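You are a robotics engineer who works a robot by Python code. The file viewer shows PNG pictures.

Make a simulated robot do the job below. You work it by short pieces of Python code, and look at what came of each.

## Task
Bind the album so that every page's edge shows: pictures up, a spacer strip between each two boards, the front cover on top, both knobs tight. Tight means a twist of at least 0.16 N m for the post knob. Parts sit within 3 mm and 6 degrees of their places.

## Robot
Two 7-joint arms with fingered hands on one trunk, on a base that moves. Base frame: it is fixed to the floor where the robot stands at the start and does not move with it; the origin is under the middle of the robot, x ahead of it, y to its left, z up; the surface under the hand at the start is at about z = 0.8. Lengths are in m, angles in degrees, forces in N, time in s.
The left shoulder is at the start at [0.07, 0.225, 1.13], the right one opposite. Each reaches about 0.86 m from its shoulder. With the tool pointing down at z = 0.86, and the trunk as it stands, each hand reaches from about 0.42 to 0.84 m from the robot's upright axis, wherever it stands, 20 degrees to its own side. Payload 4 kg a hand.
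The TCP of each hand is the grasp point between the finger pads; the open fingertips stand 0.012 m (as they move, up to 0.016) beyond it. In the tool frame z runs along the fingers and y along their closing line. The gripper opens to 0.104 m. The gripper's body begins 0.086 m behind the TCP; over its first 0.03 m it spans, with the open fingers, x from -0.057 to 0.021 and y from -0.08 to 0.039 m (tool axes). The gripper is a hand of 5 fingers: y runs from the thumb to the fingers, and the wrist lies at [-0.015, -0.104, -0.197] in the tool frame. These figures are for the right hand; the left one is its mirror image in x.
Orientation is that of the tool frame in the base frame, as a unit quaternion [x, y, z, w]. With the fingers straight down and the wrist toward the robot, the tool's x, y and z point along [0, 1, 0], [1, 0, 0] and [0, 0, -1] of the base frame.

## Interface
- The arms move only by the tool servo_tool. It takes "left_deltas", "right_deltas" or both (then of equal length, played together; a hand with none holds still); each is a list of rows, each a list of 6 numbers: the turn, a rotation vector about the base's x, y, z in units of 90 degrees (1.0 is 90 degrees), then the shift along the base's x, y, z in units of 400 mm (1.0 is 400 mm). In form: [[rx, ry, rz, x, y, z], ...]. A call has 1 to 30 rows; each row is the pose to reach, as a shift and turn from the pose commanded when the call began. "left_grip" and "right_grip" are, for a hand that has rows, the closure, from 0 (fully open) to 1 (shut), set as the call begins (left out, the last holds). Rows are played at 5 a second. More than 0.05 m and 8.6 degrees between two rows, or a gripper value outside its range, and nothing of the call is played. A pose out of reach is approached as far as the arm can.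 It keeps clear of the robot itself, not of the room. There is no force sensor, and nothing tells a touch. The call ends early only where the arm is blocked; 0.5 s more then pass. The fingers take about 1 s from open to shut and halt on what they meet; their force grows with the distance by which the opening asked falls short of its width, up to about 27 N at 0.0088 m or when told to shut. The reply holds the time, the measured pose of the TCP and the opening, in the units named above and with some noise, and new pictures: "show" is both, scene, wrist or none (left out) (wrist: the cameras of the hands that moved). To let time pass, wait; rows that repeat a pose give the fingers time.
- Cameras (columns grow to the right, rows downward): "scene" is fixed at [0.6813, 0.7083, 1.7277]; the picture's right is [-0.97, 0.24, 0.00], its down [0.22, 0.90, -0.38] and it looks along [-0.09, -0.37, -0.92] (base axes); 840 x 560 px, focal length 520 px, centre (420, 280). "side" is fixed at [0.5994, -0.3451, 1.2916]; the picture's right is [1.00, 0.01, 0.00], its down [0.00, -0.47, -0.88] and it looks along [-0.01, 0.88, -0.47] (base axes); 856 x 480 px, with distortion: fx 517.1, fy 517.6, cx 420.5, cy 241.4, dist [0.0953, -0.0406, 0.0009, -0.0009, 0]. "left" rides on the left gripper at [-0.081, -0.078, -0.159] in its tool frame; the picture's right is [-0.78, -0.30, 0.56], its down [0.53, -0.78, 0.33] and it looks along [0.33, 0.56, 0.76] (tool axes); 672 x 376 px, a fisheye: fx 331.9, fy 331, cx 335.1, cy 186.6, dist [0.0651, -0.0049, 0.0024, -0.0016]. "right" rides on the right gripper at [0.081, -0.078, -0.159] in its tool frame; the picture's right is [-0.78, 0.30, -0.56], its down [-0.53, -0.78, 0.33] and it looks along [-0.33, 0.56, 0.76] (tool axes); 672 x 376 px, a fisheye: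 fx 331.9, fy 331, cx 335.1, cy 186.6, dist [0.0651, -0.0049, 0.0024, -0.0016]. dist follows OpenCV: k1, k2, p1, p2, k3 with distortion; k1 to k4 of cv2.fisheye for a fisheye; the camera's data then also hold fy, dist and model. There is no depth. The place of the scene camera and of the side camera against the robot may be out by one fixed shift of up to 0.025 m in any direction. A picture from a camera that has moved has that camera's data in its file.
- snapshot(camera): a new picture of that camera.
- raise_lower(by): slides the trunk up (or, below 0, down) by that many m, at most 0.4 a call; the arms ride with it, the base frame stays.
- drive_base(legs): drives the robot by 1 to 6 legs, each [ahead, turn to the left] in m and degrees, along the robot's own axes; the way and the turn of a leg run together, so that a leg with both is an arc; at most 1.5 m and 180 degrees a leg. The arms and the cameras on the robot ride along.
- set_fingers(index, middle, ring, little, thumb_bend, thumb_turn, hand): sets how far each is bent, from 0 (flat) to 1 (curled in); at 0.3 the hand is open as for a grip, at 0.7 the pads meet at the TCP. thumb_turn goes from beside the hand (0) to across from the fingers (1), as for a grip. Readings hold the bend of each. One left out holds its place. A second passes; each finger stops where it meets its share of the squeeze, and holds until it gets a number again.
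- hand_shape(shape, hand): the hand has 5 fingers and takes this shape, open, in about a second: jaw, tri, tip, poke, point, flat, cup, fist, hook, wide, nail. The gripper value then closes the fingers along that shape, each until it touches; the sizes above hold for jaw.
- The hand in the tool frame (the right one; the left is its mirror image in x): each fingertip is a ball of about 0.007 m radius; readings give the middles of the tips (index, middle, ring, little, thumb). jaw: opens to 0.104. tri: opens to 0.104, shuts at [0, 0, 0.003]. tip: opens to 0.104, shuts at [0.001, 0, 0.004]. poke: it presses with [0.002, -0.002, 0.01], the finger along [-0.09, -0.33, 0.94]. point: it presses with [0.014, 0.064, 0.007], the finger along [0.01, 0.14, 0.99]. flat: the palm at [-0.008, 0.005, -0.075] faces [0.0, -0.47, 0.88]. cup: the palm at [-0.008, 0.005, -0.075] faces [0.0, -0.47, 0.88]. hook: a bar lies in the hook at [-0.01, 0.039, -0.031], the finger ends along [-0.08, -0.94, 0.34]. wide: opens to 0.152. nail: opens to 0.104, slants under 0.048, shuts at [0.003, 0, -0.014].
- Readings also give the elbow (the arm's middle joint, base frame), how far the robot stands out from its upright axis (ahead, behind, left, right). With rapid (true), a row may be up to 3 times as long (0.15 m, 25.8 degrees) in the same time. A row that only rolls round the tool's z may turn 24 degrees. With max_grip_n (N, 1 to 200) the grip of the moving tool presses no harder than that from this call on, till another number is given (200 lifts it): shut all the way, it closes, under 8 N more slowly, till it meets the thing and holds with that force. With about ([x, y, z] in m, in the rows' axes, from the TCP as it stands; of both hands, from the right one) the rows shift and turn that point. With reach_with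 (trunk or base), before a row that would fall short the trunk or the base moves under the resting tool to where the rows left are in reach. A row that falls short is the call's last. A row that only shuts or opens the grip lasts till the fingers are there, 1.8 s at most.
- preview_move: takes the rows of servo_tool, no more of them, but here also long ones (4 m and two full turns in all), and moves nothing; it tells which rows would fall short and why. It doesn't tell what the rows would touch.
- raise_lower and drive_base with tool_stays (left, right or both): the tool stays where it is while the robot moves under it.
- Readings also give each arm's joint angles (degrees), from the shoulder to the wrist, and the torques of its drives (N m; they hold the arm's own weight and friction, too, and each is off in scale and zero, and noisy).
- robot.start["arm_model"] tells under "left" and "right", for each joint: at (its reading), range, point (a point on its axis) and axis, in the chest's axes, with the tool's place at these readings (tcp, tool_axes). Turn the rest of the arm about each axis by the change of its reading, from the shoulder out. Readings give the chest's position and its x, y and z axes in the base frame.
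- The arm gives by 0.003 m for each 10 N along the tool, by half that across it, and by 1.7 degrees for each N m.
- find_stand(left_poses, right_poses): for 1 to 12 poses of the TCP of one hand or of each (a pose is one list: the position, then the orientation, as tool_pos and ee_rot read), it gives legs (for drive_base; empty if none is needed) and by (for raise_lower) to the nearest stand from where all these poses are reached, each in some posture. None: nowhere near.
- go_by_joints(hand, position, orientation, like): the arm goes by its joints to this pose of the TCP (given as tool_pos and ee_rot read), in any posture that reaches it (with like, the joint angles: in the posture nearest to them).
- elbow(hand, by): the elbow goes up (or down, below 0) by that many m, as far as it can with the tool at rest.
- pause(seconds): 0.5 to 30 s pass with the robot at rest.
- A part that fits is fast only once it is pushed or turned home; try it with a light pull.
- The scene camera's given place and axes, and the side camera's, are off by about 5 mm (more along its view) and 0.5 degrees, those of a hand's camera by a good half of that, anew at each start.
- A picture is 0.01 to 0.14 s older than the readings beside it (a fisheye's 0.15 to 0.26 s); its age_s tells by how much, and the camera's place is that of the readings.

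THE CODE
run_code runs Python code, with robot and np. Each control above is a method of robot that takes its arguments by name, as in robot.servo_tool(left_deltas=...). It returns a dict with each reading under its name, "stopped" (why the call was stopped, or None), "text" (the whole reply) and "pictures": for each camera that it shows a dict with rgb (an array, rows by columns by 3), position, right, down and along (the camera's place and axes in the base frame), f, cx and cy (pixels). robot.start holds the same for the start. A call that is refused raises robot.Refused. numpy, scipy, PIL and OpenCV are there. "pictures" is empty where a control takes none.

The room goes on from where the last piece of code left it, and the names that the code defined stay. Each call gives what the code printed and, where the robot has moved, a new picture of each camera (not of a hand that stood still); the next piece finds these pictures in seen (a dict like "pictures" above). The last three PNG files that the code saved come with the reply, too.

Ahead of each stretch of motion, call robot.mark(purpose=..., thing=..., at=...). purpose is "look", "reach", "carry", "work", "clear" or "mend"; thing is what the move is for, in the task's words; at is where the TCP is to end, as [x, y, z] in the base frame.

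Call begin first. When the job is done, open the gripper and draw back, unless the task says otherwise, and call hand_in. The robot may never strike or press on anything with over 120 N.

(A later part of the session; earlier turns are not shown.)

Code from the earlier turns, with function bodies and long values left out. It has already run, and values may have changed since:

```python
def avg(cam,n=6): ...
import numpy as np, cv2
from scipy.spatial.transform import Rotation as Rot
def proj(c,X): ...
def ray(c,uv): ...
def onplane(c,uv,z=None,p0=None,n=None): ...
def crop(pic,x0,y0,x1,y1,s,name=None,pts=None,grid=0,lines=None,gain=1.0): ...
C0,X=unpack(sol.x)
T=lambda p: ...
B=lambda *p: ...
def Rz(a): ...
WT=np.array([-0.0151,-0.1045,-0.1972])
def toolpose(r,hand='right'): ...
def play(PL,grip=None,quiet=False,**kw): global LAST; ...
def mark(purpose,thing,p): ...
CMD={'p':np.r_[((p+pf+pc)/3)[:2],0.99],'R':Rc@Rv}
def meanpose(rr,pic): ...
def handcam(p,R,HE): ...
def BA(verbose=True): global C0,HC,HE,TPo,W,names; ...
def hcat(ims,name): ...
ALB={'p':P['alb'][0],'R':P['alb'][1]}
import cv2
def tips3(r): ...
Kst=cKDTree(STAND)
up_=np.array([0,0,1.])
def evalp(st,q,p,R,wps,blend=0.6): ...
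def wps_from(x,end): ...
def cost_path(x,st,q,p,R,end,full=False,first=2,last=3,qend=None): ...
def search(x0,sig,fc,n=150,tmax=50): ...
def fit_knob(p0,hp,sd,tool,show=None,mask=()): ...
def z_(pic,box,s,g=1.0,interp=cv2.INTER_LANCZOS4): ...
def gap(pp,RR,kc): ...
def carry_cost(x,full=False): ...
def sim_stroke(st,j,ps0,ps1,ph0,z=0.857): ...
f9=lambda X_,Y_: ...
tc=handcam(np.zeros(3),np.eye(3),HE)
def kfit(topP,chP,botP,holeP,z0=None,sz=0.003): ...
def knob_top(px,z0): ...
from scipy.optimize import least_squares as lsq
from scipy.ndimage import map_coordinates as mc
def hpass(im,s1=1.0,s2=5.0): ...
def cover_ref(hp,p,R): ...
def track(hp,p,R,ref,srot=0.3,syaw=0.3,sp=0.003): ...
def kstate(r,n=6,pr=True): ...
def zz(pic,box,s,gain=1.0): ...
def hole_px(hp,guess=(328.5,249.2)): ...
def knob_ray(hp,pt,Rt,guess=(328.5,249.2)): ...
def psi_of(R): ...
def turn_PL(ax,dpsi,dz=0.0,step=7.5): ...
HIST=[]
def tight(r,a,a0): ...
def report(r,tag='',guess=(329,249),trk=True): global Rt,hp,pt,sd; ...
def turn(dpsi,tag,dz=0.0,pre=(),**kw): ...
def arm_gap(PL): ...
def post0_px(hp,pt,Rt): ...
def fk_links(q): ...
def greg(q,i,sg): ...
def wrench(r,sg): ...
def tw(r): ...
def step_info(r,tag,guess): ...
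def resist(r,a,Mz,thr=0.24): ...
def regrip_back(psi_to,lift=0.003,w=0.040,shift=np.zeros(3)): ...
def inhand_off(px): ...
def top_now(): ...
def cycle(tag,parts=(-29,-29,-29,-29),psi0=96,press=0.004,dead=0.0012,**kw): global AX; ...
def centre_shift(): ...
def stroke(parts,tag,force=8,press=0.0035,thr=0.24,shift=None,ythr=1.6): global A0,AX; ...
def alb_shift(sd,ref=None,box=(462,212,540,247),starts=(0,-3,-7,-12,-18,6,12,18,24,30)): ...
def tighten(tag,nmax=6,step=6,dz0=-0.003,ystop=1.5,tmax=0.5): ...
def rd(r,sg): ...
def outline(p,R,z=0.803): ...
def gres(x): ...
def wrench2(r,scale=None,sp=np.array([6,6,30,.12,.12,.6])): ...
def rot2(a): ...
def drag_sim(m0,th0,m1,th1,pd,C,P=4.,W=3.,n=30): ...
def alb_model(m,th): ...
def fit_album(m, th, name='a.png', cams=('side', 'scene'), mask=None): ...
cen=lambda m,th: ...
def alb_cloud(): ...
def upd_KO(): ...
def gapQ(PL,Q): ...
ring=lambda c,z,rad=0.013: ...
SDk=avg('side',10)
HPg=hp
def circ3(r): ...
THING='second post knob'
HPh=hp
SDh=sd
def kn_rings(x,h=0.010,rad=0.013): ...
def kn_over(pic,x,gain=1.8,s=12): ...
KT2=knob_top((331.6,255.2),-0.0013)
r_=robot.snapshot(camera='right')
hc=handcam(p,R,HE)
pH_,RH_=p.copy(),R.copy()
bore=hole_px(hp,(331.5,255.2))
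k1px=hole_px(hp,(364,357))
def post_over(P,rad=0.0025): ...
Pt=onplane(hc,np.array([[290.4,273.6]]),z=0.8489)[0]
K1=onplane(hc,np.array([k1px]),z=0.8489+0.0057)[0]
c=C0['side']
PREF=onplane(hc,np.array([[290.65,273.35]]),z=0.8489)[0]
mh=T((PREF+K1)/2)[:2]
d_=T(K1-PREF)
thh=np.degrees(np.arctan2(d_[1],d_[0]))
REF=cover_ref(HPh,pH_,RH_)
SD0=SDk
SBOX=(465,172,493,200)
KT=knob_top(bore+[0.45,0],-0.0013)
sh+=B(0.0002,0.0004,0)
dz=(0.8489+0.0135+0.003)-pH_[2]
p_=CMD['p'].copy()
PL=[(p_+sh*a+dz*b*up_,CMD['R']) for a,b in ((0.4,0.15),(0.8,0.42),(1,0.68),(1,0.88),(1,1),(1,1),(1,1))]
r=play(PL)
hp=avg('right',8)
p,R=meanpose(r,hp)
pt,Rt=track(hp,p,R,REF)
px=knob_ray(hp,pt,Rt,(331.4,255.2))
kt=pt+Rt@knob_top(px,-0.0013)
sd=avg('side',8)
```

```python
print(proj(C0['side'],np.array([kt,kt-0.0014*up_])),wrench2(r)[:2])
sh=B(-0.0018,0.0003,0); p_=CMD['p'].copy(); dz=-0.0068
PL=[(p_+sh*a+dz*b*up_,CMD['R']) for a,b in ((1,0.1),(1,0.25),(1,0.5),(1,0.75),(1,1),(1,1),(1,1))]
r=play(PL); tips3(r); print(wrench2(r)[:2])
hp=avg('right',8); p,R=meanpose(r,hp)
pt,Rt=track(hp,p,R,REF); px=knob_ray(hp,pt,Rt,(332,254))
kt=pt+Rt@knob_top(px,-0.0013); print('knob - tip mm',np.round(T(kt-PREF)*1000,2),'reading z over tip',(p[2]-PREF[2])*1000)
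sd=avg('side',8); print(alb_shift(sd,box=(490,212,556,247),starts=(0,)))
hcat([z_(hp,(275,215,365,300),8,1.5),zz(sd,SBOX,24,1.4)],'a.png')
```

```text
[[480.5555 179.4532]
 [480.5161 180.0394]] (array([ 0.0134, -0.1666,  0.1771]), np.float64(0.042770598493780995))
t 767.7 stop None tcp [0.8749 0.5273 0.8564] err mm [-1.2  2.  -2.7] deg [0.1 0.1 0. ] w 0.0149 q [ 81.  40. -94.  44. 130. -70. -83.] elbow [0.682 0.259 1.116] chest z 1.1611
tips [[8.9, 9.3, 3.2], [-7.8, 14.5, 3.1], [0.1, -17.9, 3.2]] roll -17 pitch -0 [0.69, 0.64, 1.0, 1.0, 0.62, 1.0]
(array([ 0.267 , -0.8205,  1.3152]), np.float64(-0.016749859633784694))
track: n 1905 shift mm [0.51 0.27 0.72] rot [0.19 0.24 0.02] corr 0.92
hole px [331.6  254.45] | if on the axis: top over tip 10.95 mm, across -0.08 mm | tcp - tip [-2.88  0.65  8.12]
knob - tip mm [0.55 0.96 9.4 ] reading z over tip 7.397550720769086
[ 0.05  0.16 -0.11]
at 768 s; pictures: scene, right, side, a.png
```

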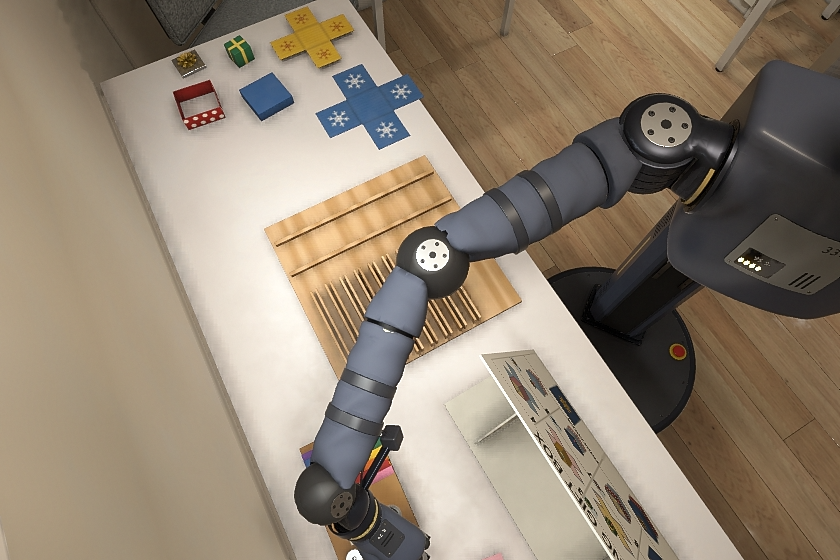

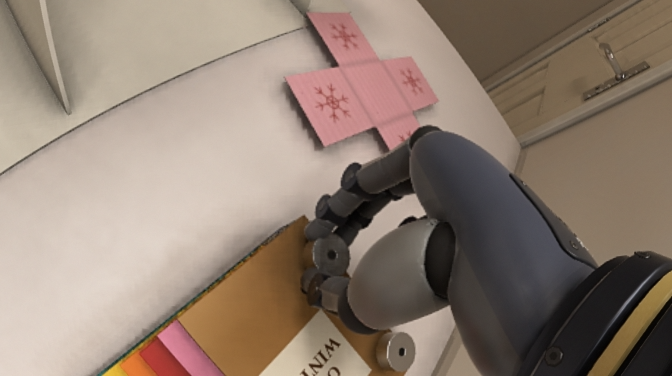

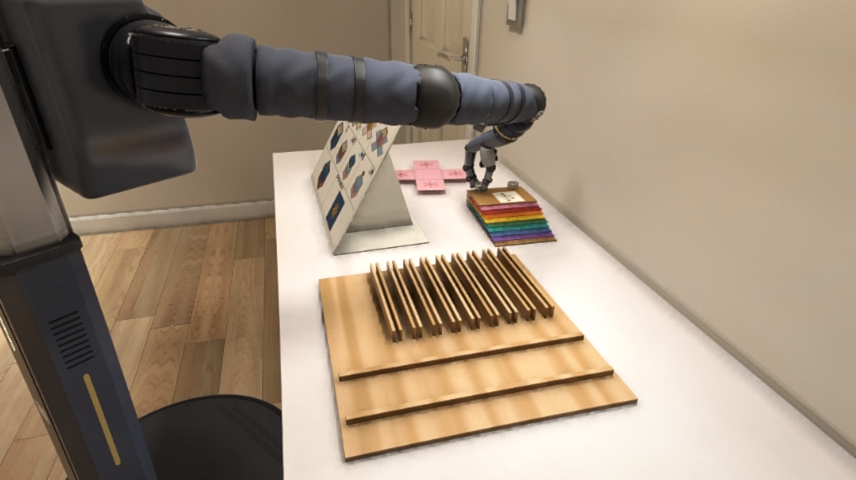

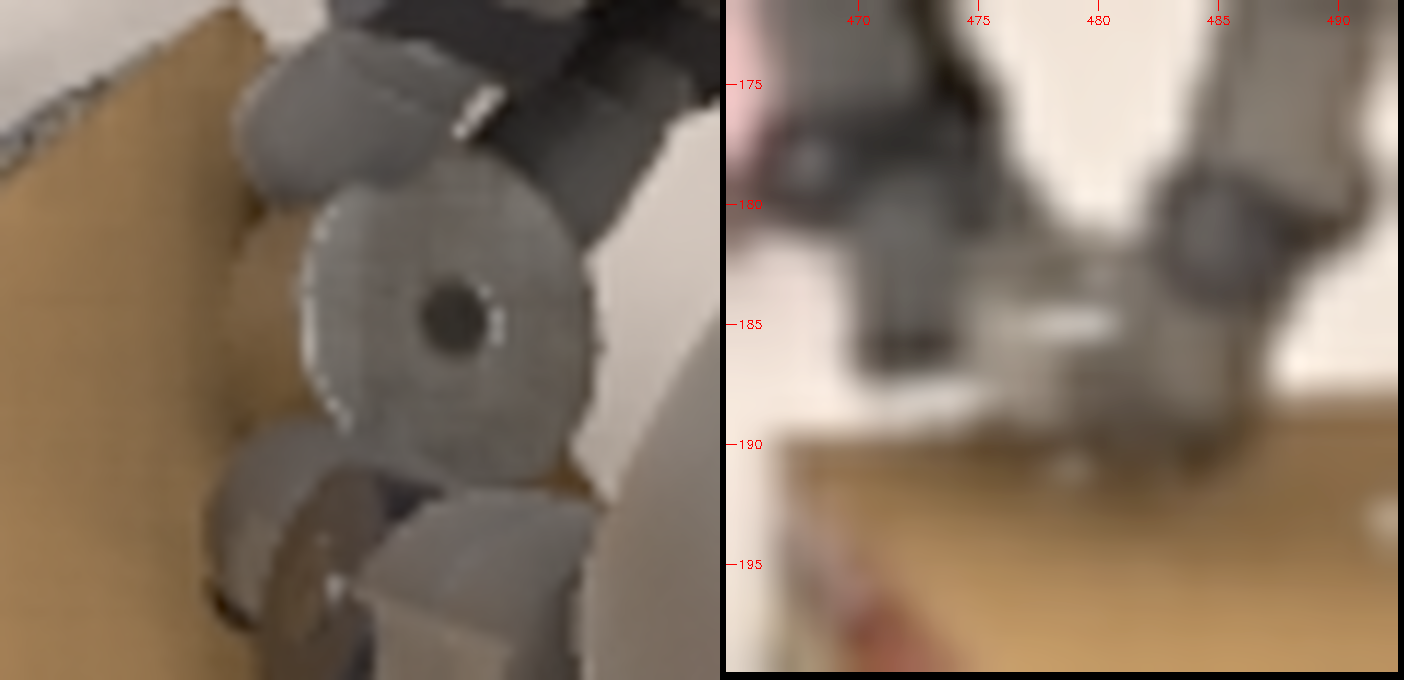

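```python
ABOX=(490,212,556,247)
def alb_shift(sd,ref=None,box=ABOX,starts=(0,-3,3)):
    ref=SD0 if ref is None else ref; x0,y0,x1,y1=box; yy,xx=np.mgrid[y0:y1,x0:x1].astype(float)
    f=lambda im:[cv2.GaussianBlur(np.log(im[...,c]+8),(0,0),1.0)-cv2.GaussianBlur(np.log(im[...,c]+8),(0,0),4) for c in range(3)]
    a,b=f(ref['rgbf'].astype(np.float32)),f(sd['rgbf'].astype(np.float32)); c=C0['side']
    zz_=np.interp(yy.ravel(),[205,243],[0.84,0.803]); d=ray(c,np.c_[xx.ravel(),yy.ravel()]); X=c['position']+d*((zz_-c['position'][2])/d[:,2])[:,None]; va=np.concatenate([k_[y0:y1,x0:x1].ravel() for k_ in a])
    def res_(x):
        uv=proj(c,(X-PREF)@Rz(x[0]).T+PREF+B(x[1]*1e-3,x[2]*1e-3,0)); return np.r_[np.concatenate([mc(k_,uv.T[::-1],order=1) for k_ in b])-va,x[1]*0.02,x[2]*0.01]
    l=np.array(HIST[-1][2],float)
    best=min((lsq(res_,l+[a0,0,0],jac=lambda x:np.array([(res_(x+0.05*e)-res_(x-0.05*e))/0.1 for e in np.eye(3)]).T,max_nfev=15) for a0 in starts),key=lambda s:s.cost)
    return np.round(best.x,2)
def real_gap(r):
    p,R=toolpose(r); return round(float((Kst.query(np.linspace(T(r['right_elbow']),T(p+R@WT),14))[0]-np.linspace(.052,.042,14)).min())*1000)
def info(r,tag,guess=None,trk=False):
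    a=report(r,tag,trk=trk,guess=HIST[-1][4] if guess is None else guess); F,Mz,_,_=wrench2(r); print('     F',np.round(F,1),'twist %.2f'%Mz,'gap',real_gap(r),'q',np.round(r['right_joint angles'])); return a,Mz
e=PREF-pt; e[2]=0; AX=CMD['p']+e; print(T(AX))
print(arm_gap(turn_PL(AX,-68,step=8.5)),arm_gap(turn_PL(AX,-140,step=8.5)))
mark('work',THING,CMD['p']-0.002*up_)
T_=turn_PL(AX,-68,step=8.5); PL=[(a-0.0015*up_*min(1,(k_+1)/2),b) for k_,(a,b) in enumerate(T_)]
r=play(PL+PL[-1:],quiet=True); info(r,'k2 s1',(331,254),trk=True); tips3(r)
print(arm_gap(turn_PL(AX,-55,step=8.5)),arm_gap(turn_PL(AX,-75,step=8.5)))
hcat([z_(hp,(275,215,365,300),8,1.5),zz(sd,SBOX,24,1.4)],'a.png')
```

```text
[0.879  0.5247 0.8591]
[(51, 19, [101, 49, -127, 83, 77, -30, 38], np.float64(0.0)), (51, 20, [101, 49, -126, 83, 77, -30, 38], np.float64(0.0005))] [(26, 19, [97, 33, -122, 75, 66, -76, 114], np.float64(0.0)), (26, 20, [96, 33, -121, 75, 66, -76, 114], np.float64(0.0005))]
track: n 865 shift mm [13.72 -4.36  4.72] rot [ 0.07  0.01 -7.71] corr 0.64
hole px [331.57 254.59] | if on the axis: top over tip 32.65 mm, across -2.06 mm | tcp - tip [11.7  -1.4  12.26]
k2 s1 psi 44.2 album [-0.14  1.02 -0.85] tq [13.11, -2.14, 8.31, -1.96, -0.26, 0.29, -0.01] w 0.0154 z 0.8564 over cmd -1.1 hole [331.6 254.6]
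     F [-0.1 -0.7  0.4] twist 0.14 gap 48 q [  99.   50. -125.   83.   75.  -31.   38.]
tips [[7.6, 9.7, 4.3], [-7.8, 14.5, 3.1], [-0.6, -17.6, 1.8]] roll -17 pitch 4 [0.68, 0.64, 1.0, 1.0, 0.61, 1.0]
[(23, 22, [97, 38, -121, 82, 59, -67, 103], np.float64(0.0)), (23, 22, [97, 38, -121, 82, 59, -67, 103], np.float64(0.0002))] [(23, 22, [95, 32, -119, 74, 66, -79, 116], np.float64(0.0)), (23, 22, [95, 32, -119, 74, 66, -79, 115], np.float64(0.0002))]
at 770 s; pictures: scene, right, side, a.png
```

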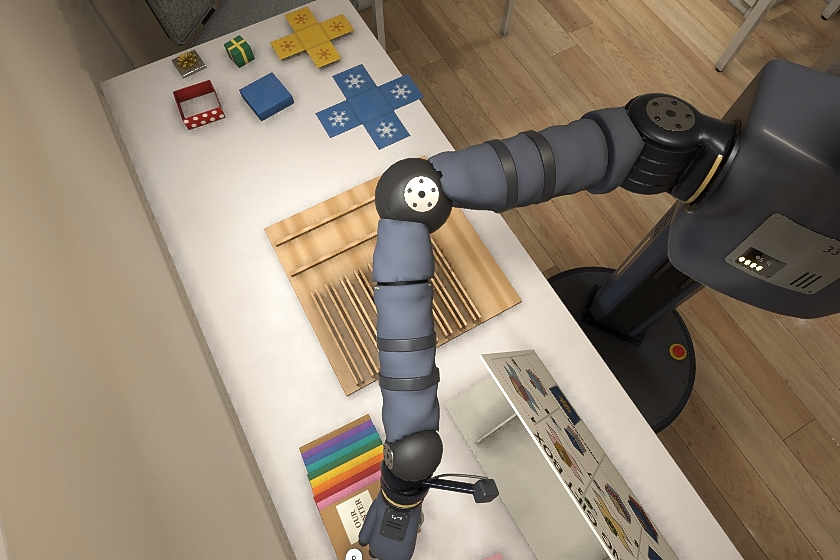

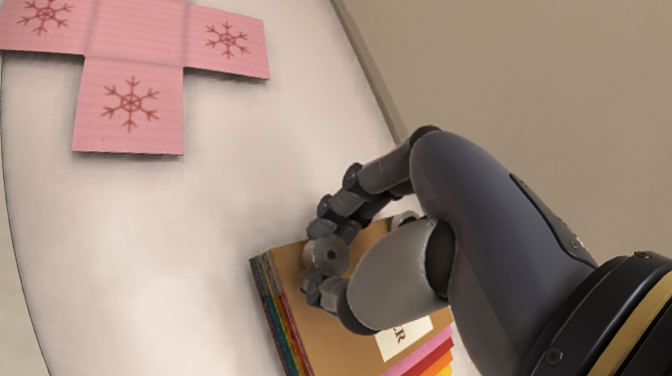

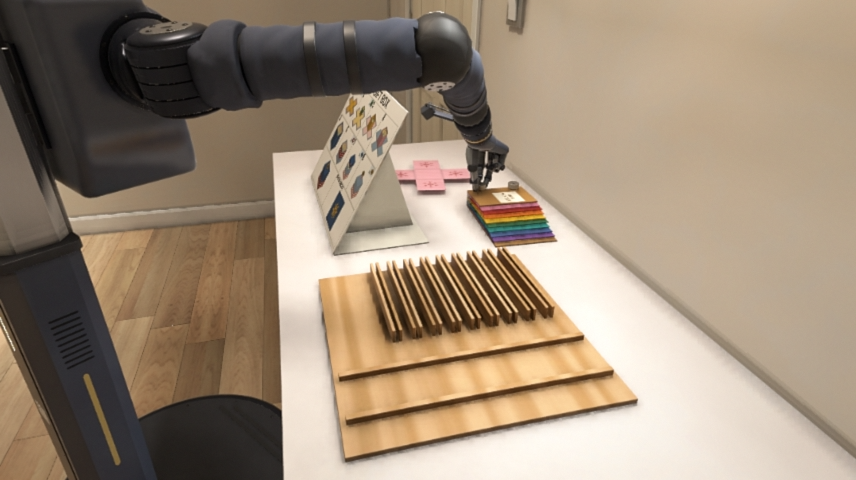

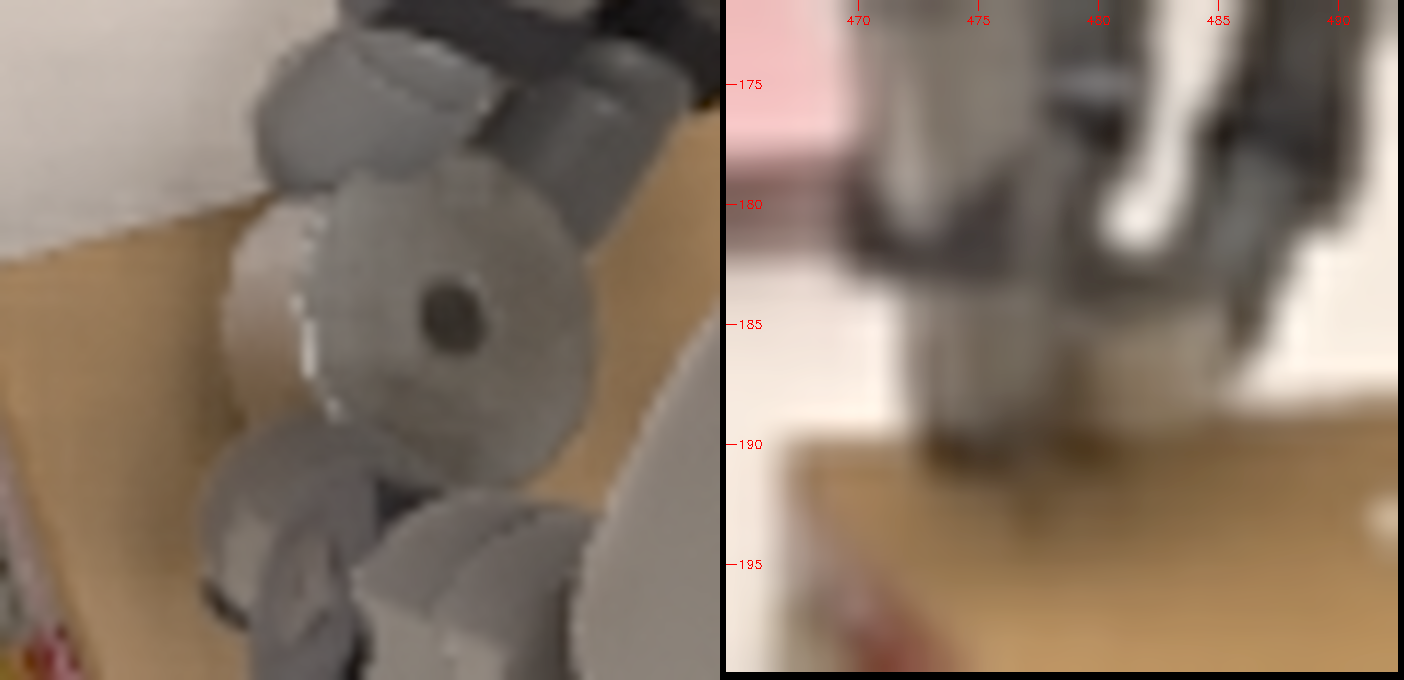

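```python
PL=turn_PL(AX,-42,step=8.5)
r=play(PL,quiet=True); info(r,'k2 s1'); tips3(r)
print(arm_gap(turn_PL(AX,-28,step=8.5)))
sc=avg('scene',3)
hcat([crop(sd,370,30,520,210,5),crop(sc,340,300,580,560,3)],'a.png')
```

```text
k2 s1 psi 2.0 album [ 0.07  0.01 -1.23] tq [13.66, -1.27, 7.53, -1.98, -0.35, -0.18, -0.09] w 0.0167 z 0.8555 over cmd -2.1 hole [331.6 254.5]
     F [-0.9 -1.2  0.4] twist 0.02 gap 24 q [  97.   42. -121.   85.   57.  -60.   93.]
tips [[7.6, 9.7, 4.3], [-9.5, 14.7, 2.8], [-0.6, -17.6, 1.8]] roll -16 pitch 3 [0.68, 0.65, 1.0, 1.0, 0.61, 1.0]
[(22, 26, [94, 34, -119, 76, 63, -77, 113], np.float64(0.0)), (22, 26, [94, 34, -119, 76, 63, -77, 113], np.float64(0.0))]
at 771 s; pictures: scene, right, side, a.png
```

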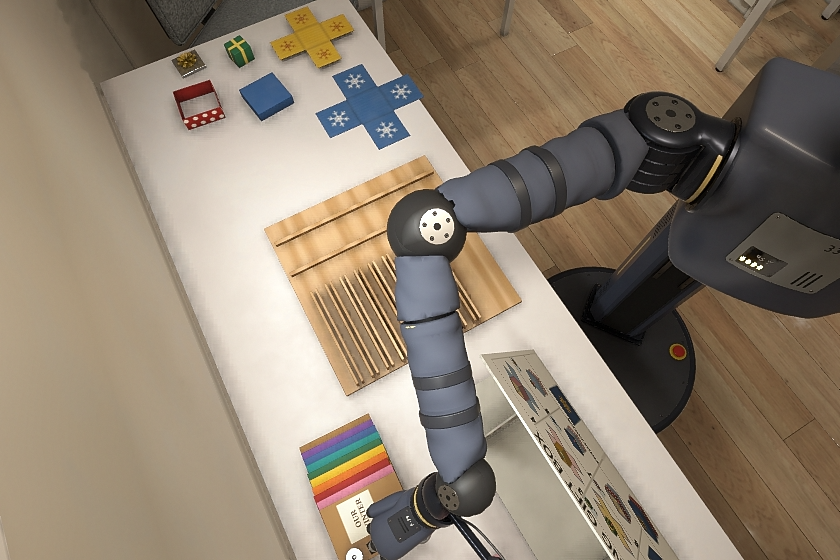

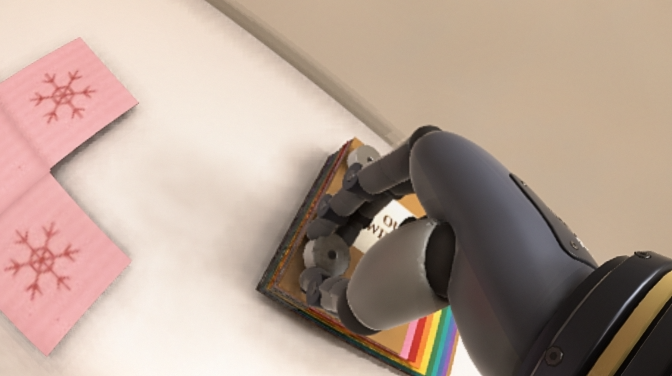

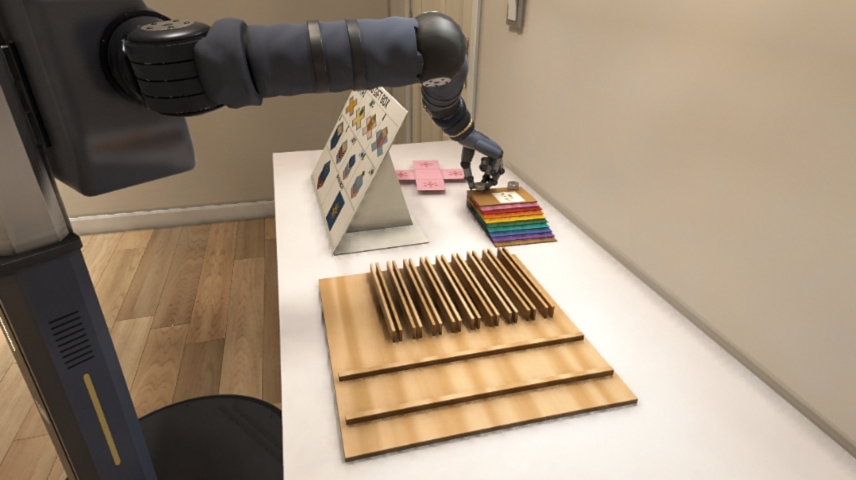

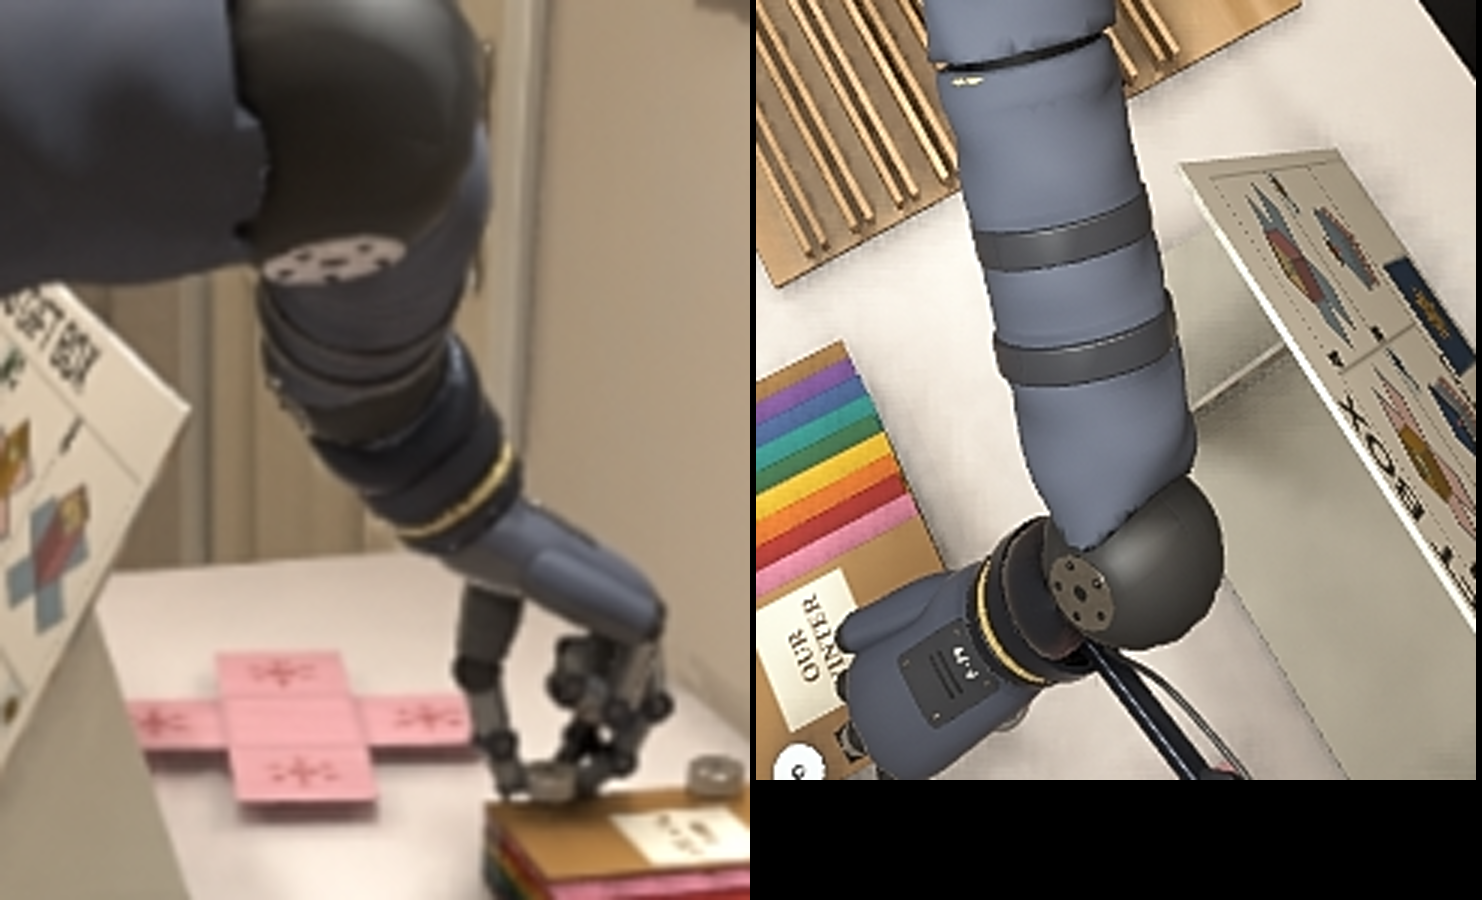

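```python
PL=turn_PL(AX,-27,step=8.5); r=play(PL,quiet=True); info(r,'k2 s1'); TURN=137.
pe=turn_PL(AX,115-psi_of(CMD['R']),step=8.5)[-1][0]; sh=AX-pe; sh[2]=0; print(T(sh))
r=regrip_back(115,lift=0.001,shift=sh); info(r,'k2 s1 open',(328,250),trk=True); tips3(r)
hcat([z_(hp,(275,215,365,300),8,1.5),zz(sd,SBOX,24,1.4)],'a.png')
```

```text
k2 s1 psi -24.9 album [-0.04  0.33 -1.41] tq [14.16, -1.49, 7.28, -2.22, -0.46, -0.2, -0.07] w 0.0168 z 0.8563 over cmd -1.3 hole [332.3 255. ]
     F [-0.5  0.1  0. ] twist 0.04 gap 22 q [  95.   34. -119.   76.   63.  -76.  112.]
[ 0.0029 -0.0005  0.    ]
t 777.6 stop None tcp [0.8777 0.5278 0.8576] err mm [-1.4  3.1 -1. ] deg [-0.   0.1 -0.1] w 0.0404 q [ 81.  38. -94.  39. 130. -74. -87.] elbow [0.681 0.273 1.115] chest z 1.1624
track: n 2170 shift mm [0.02 1.04 1.64] rot [0.15 0.1  0.05] corr 0.90
hole px [325.67 253.39] | if on the axis: top over tip 11.72 mm, across 0.70 mm | tcp - tip [-1.25  2.39 10.64]
k2 s1 open psi 114.9 album [ 0.09  0.02 -1.35] tq [15.07, 0.46, 5.5, -0.23, 0.69, 0.13, 0.01] w 0.0404 z 0.8579 over cmd -0.7 hole [325.7 253.4]
     F [-0.1  0.6 -0.7] twist 0.07 gap 52 q [ 81.  38. -94.  39. 130. -74. -87.]
tips [[8.8, 27.5, 4.0], [-8.9, 27.4, 3.6], [0.7, -28.0, 3.1]] roll 0 pitch 1 [0.55, 0.55, 0.95, 0.96, 0.54, 1.0]
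at 778 s; pictures: scene, right, side, a.png
```

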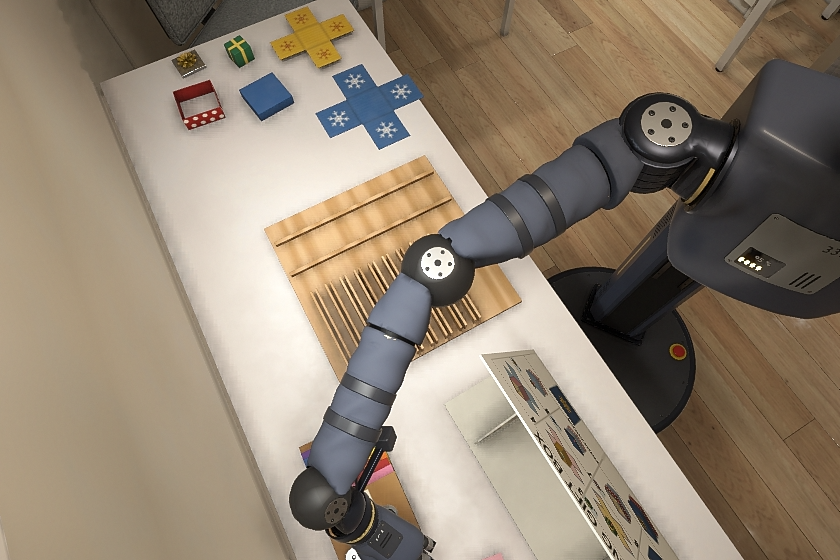

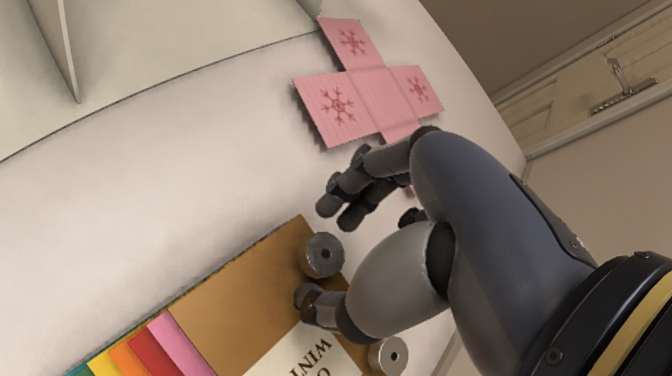

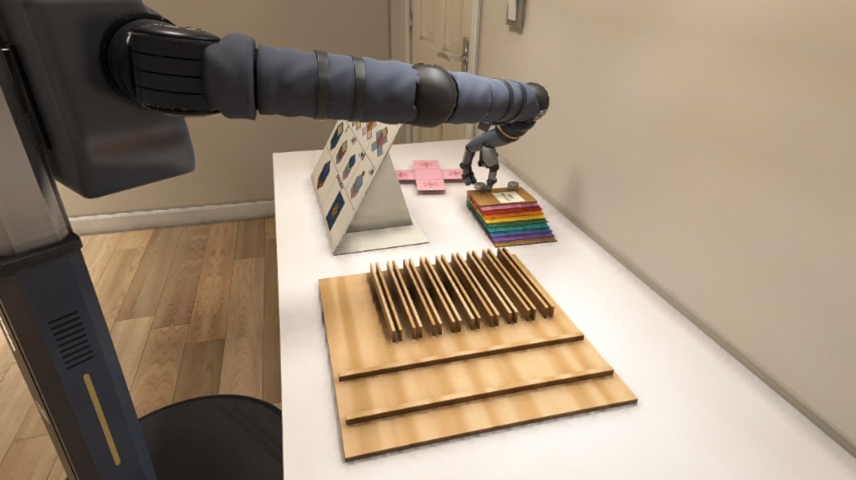

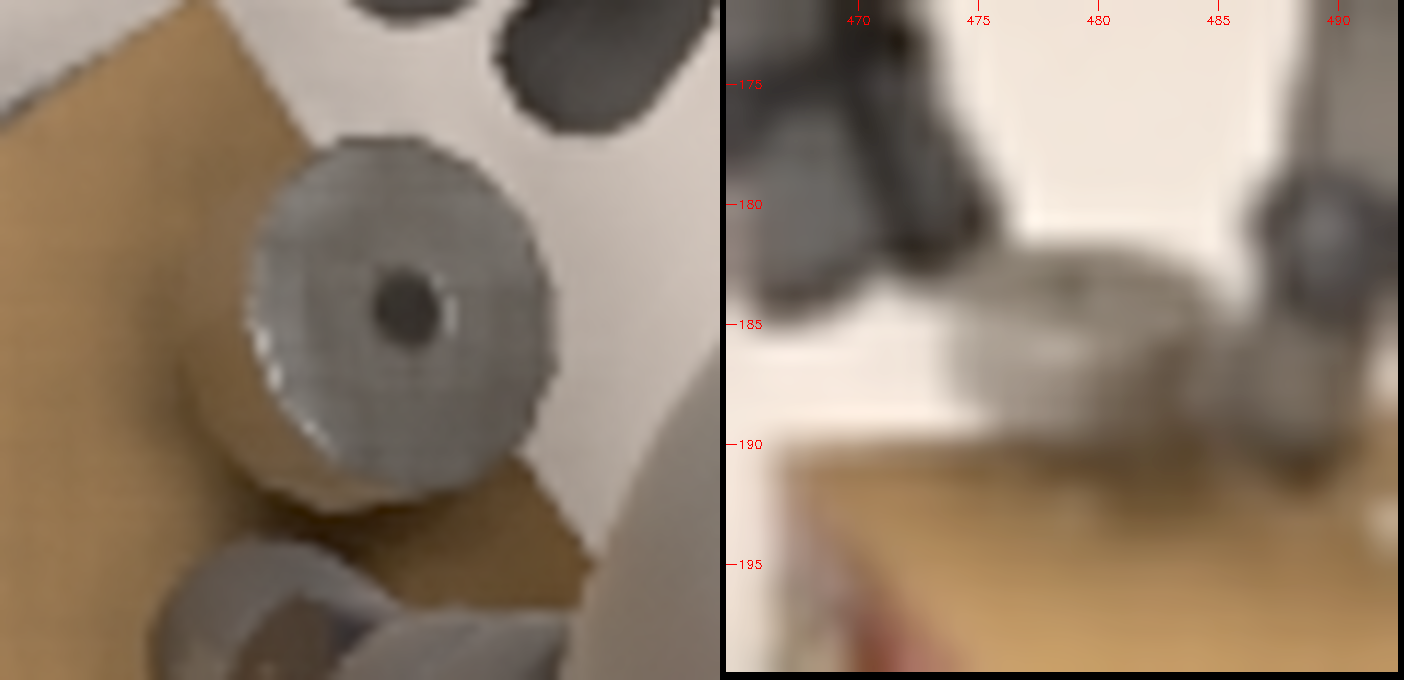

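```python
def two_knobs(show=True):
    c=handcam(pt,Rt,HE); u1=proj(c,K1)[0]; o1=hole_px(hp,u1); o0=hole_px(hp,HIST[-1][4])
    d=ray(c,np.array([o0-(o1-u1)]))[0]; o=c['position']; s=((PREF-o)[:2]@d[:2])/(d[:2]@d[:2]); X=o+s*d; n=np.array([-d[1],d[0],0])/np.hypot(d[0],d[1])
    print('k1 resid px',np.round(o1-u1,2),'-> top over tip %.2f across %.2f'%((X[2]-PREF[2])*1000,(X-PREF)@n*1000))
    X0=onplane(c,np.array([o0+[0.3,0]]),z=X[2])[0]; X1=onplane(c,np.array([o1+[0.3,0]]),z=K1[2])[0]
    if show: return [crop(hp,o0[0]-35,o0[1]-28,o0[0]+25,o0[1]+32,12,lines=[proj(c,ring(X0,0)),proj(c,ring(X0,-.01))],gain=1.5),crop(hp,o1[0]-35,o1[1]-28,o1[0]+25,o1[1]+32,12,lines=[proj(c,ring(X1,0)),proj(c,ring(X1,-.01))],gain=1.5)]
hp=avg('right',10); hcat(two_knobs(),'a.png'); sd=avg('side',12); c=C0['side']; a=HIST[-1][2]; dA=B(a[1]*1e-3,a[2]*1e-3,0)
hcat([crop(sd,468,175,525,196,26,grid=5,gain=1.1,lines=[proj(c,ring(PREF+dA,0.0105)),proj(c,ring(PREF+dA,0.0005)),proj(c,ring(K1+dA,0)),proj(c,ring(K1+dA,-0.01))])],'b.png')
```

```text
k1 resid px [ 1.4  -1.16] -> top over tip 9.58 across 0.41
at 778 s; pictures: a.png, b.png
```

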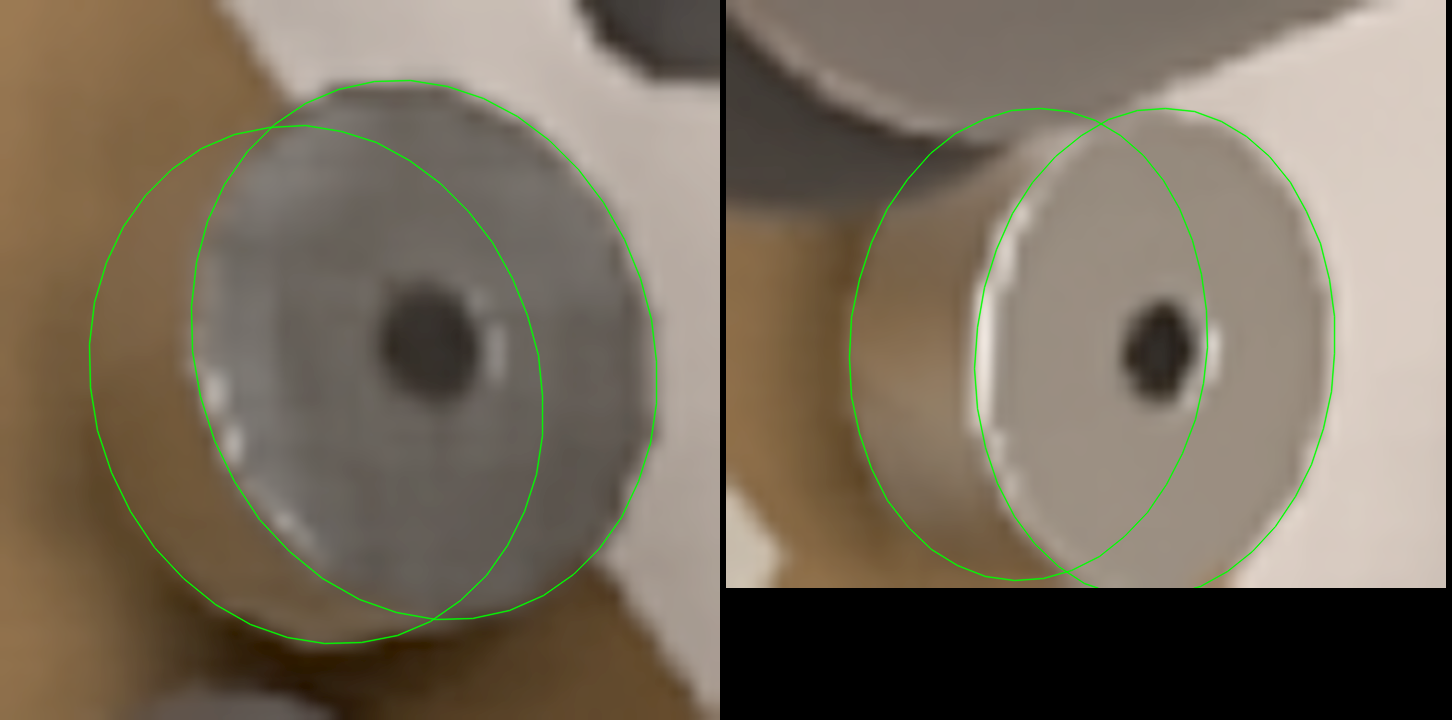

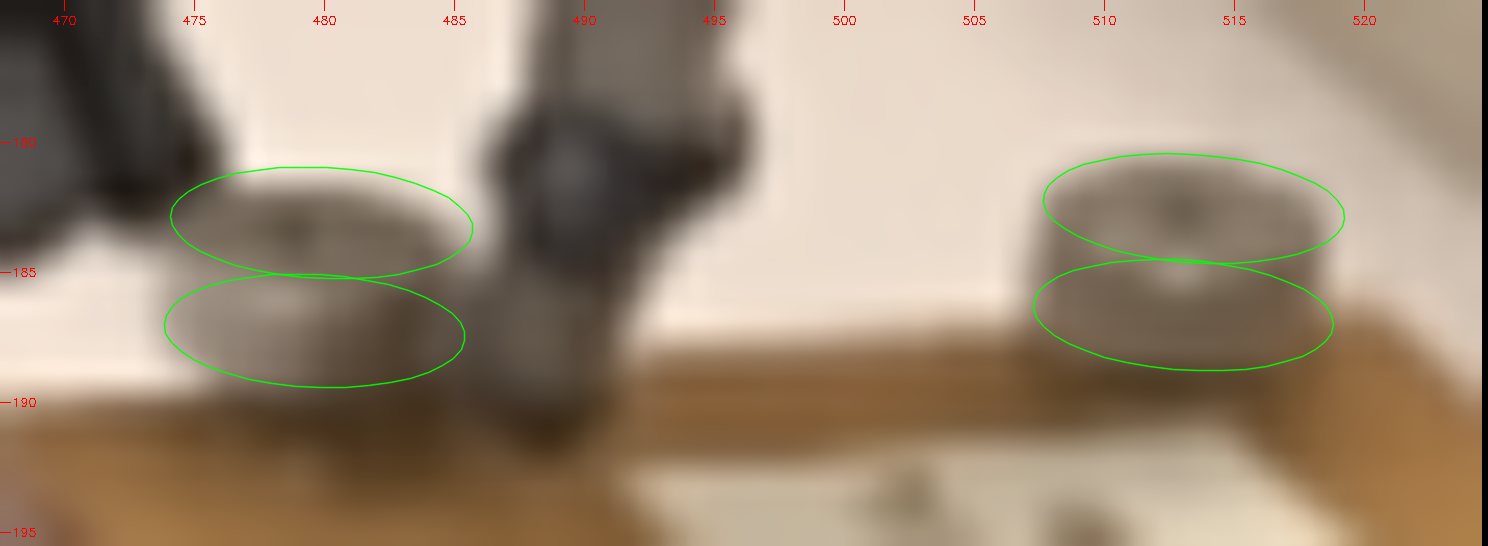

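```python
def height():
    c=handcam(pt,Rt,HE); u1=proj(c,K1)[0]; o1=hole_px(hp,u1+[1,-1]); o0=hole_px(hp,HIST[-1][4])
    d=ray(c,np.array([o0-(o1-u1)]))[0]; o=c['position']; s=((PREF-o)[:2]@d[:2])/(d[:2]@d[:2]); X=o+s*d
    return (X[2]-PREF[2])*1000,o1-u1
def centre2(r,h):
    p,R=meanpose(r,hp); k=knob_top(HIST[-1][4]+[0.45,0],p[2]-(PREF[2]+h*1e-3)); e=R@(np.array([k[0],k[1],0])-[-0.0003,-0.0008,0]); e[2]=0
    return e,k
HH=[9.6]; ZCMD=0.8578
def cycle2(tag,r,force=9,span=140,psi0=115):
    global AX,TURN
    e,k=centre2(r,HH[-1]); sh=0.6*e if np.linalg.norm(e)>0.001 else 0*e; print(tag,'knob in tool',np.round(k*1000,1),'shift',np.round(T(sh)*1000,1))
    sh[2]=ZCMD-CMD['p'][2]; a0=HIST[-1][2][0]
    T_=turn_PL(AX,-span,step=8.5); PL=[(CMD['p'],CMD['R'])]+[(a+sh*min(1,(i+1)/2),b) for i,(a,b) in enumerate(T_)]; AX=AX+sh
    g=arm_gap(PL); assert min(x[0] for x in g)>14,g
    mark('work',THING,PL[-1][0]); r=play(PL,quiet=True,grip=1.0,max_grip_n=force); TURN+=span
    a,Mz=info(r,tag,(328,251)); tips3(r)
    if Mz>0.2 or a[0]-a0<-1.5: print('RESISTANCE'); return r,True
    r=regrip_back(psi0,lift=0.0); info(r,tag+' open',(327,252),trk=True); h,res_=height(); HH.append(h); print('   turned',TURN,'height %.2f'%h,np.round(res_,2))
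    return r,False
for i in (2,3):
    r,stop=cycle2('k2 s%d'%i,r)
    if stop: break
hcat([z_(hp,(275,215,365,300),8,1.5),zz(sd,(465,172,525,200),16,1.2)],'a.png')
```

```text
k2 s2 knob in tool [-0.2 -1.8 -0.6] shift [ 0.2 -0.6  0. ]
k2 s2 psi -25.2 album [-0.3  -2.24 -0.75] tq [13.77, -1.76, 7.19, -1.64, -0.36, -0.03, -0.06] w 0.0187 z 0.8564 over cmd -1.4 hole [328.6 255.6]
     F [-0.4  0.8 -1.5] twist 0.02 gap 19 q [  93.   36. -116.   77.   61.  -78.  112.]
tips [[8.4, 11.7, 3.5], [-7.4, 13.6, 4.3], [0.0, -20.5, 2.5]] roll -7 pitch 2 [0.66, 0.65, 1.0, 1.0, 0.6, 1.0]
t 787.6 stop None tcp [0.8779 0.5264 0.8573] err mm [-1.3  2.3 -0.5] deg [0.3 0.3 0.1] w 0.0405 q [ 79.  37. -91.  38. 129. -74. -88.] elbow [0.68  0.274 1.116] chest z 1.1665
track: n 2256 shift mm [0.26 4.07 2.33] rot [0.05 0.01 0.05] corr 0.85
hole px [324.45 247.62] | if on the axis: top over tip 15.62 mm, across 1.60 mm | tcp - tip [ 1.75  3.73 10.4 ]
k2 s2 open psi 115.0 album [-0.23 -2.33 -0.65] tq [15.04, 1.0, 5.42, -0.08, 0.72, 0.11, 0.0] w 0.0405 z 0.8570 over cmd -0.8 hole [324.5 247.6]
     F [-0.1  0.4 -0.5] twist 0.06 gap 52 q [ 79.  37. -91.  38. 129. -74. -88.]
   turned 277.0 height 10.24 [ 3.93 -3.97]
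k2 s3 knob in tool [ 2.6  0.2 -2.2] shift [-1.8 -0.2  0. ]
k2 s3 psi -25.3 album [-1.76  0.76  1.62] tq [14.25, -1.51, 7.43, -2.07, -0.63, -0.04, -0.04] w 0.0182 z 0.8570 over cmd -0.8 hole [322.5 247.7]
     F [ 0.7  0.8 -0.7] twist 0.01 gap 20 q [  94.   36. -116.   78.   61.  -78.  112.]
tips [[7.9, 17.2, 4.6], [-9.5, 12.7, 3.0], [0.5, -17.1, 3.3]] roll 15 pitch 1 [0.63, 0.66, 1.0, 1.0, 0.63, 1.0]
RESISTANCE
at 793 s; pictures: scene, right, side, a.png
```

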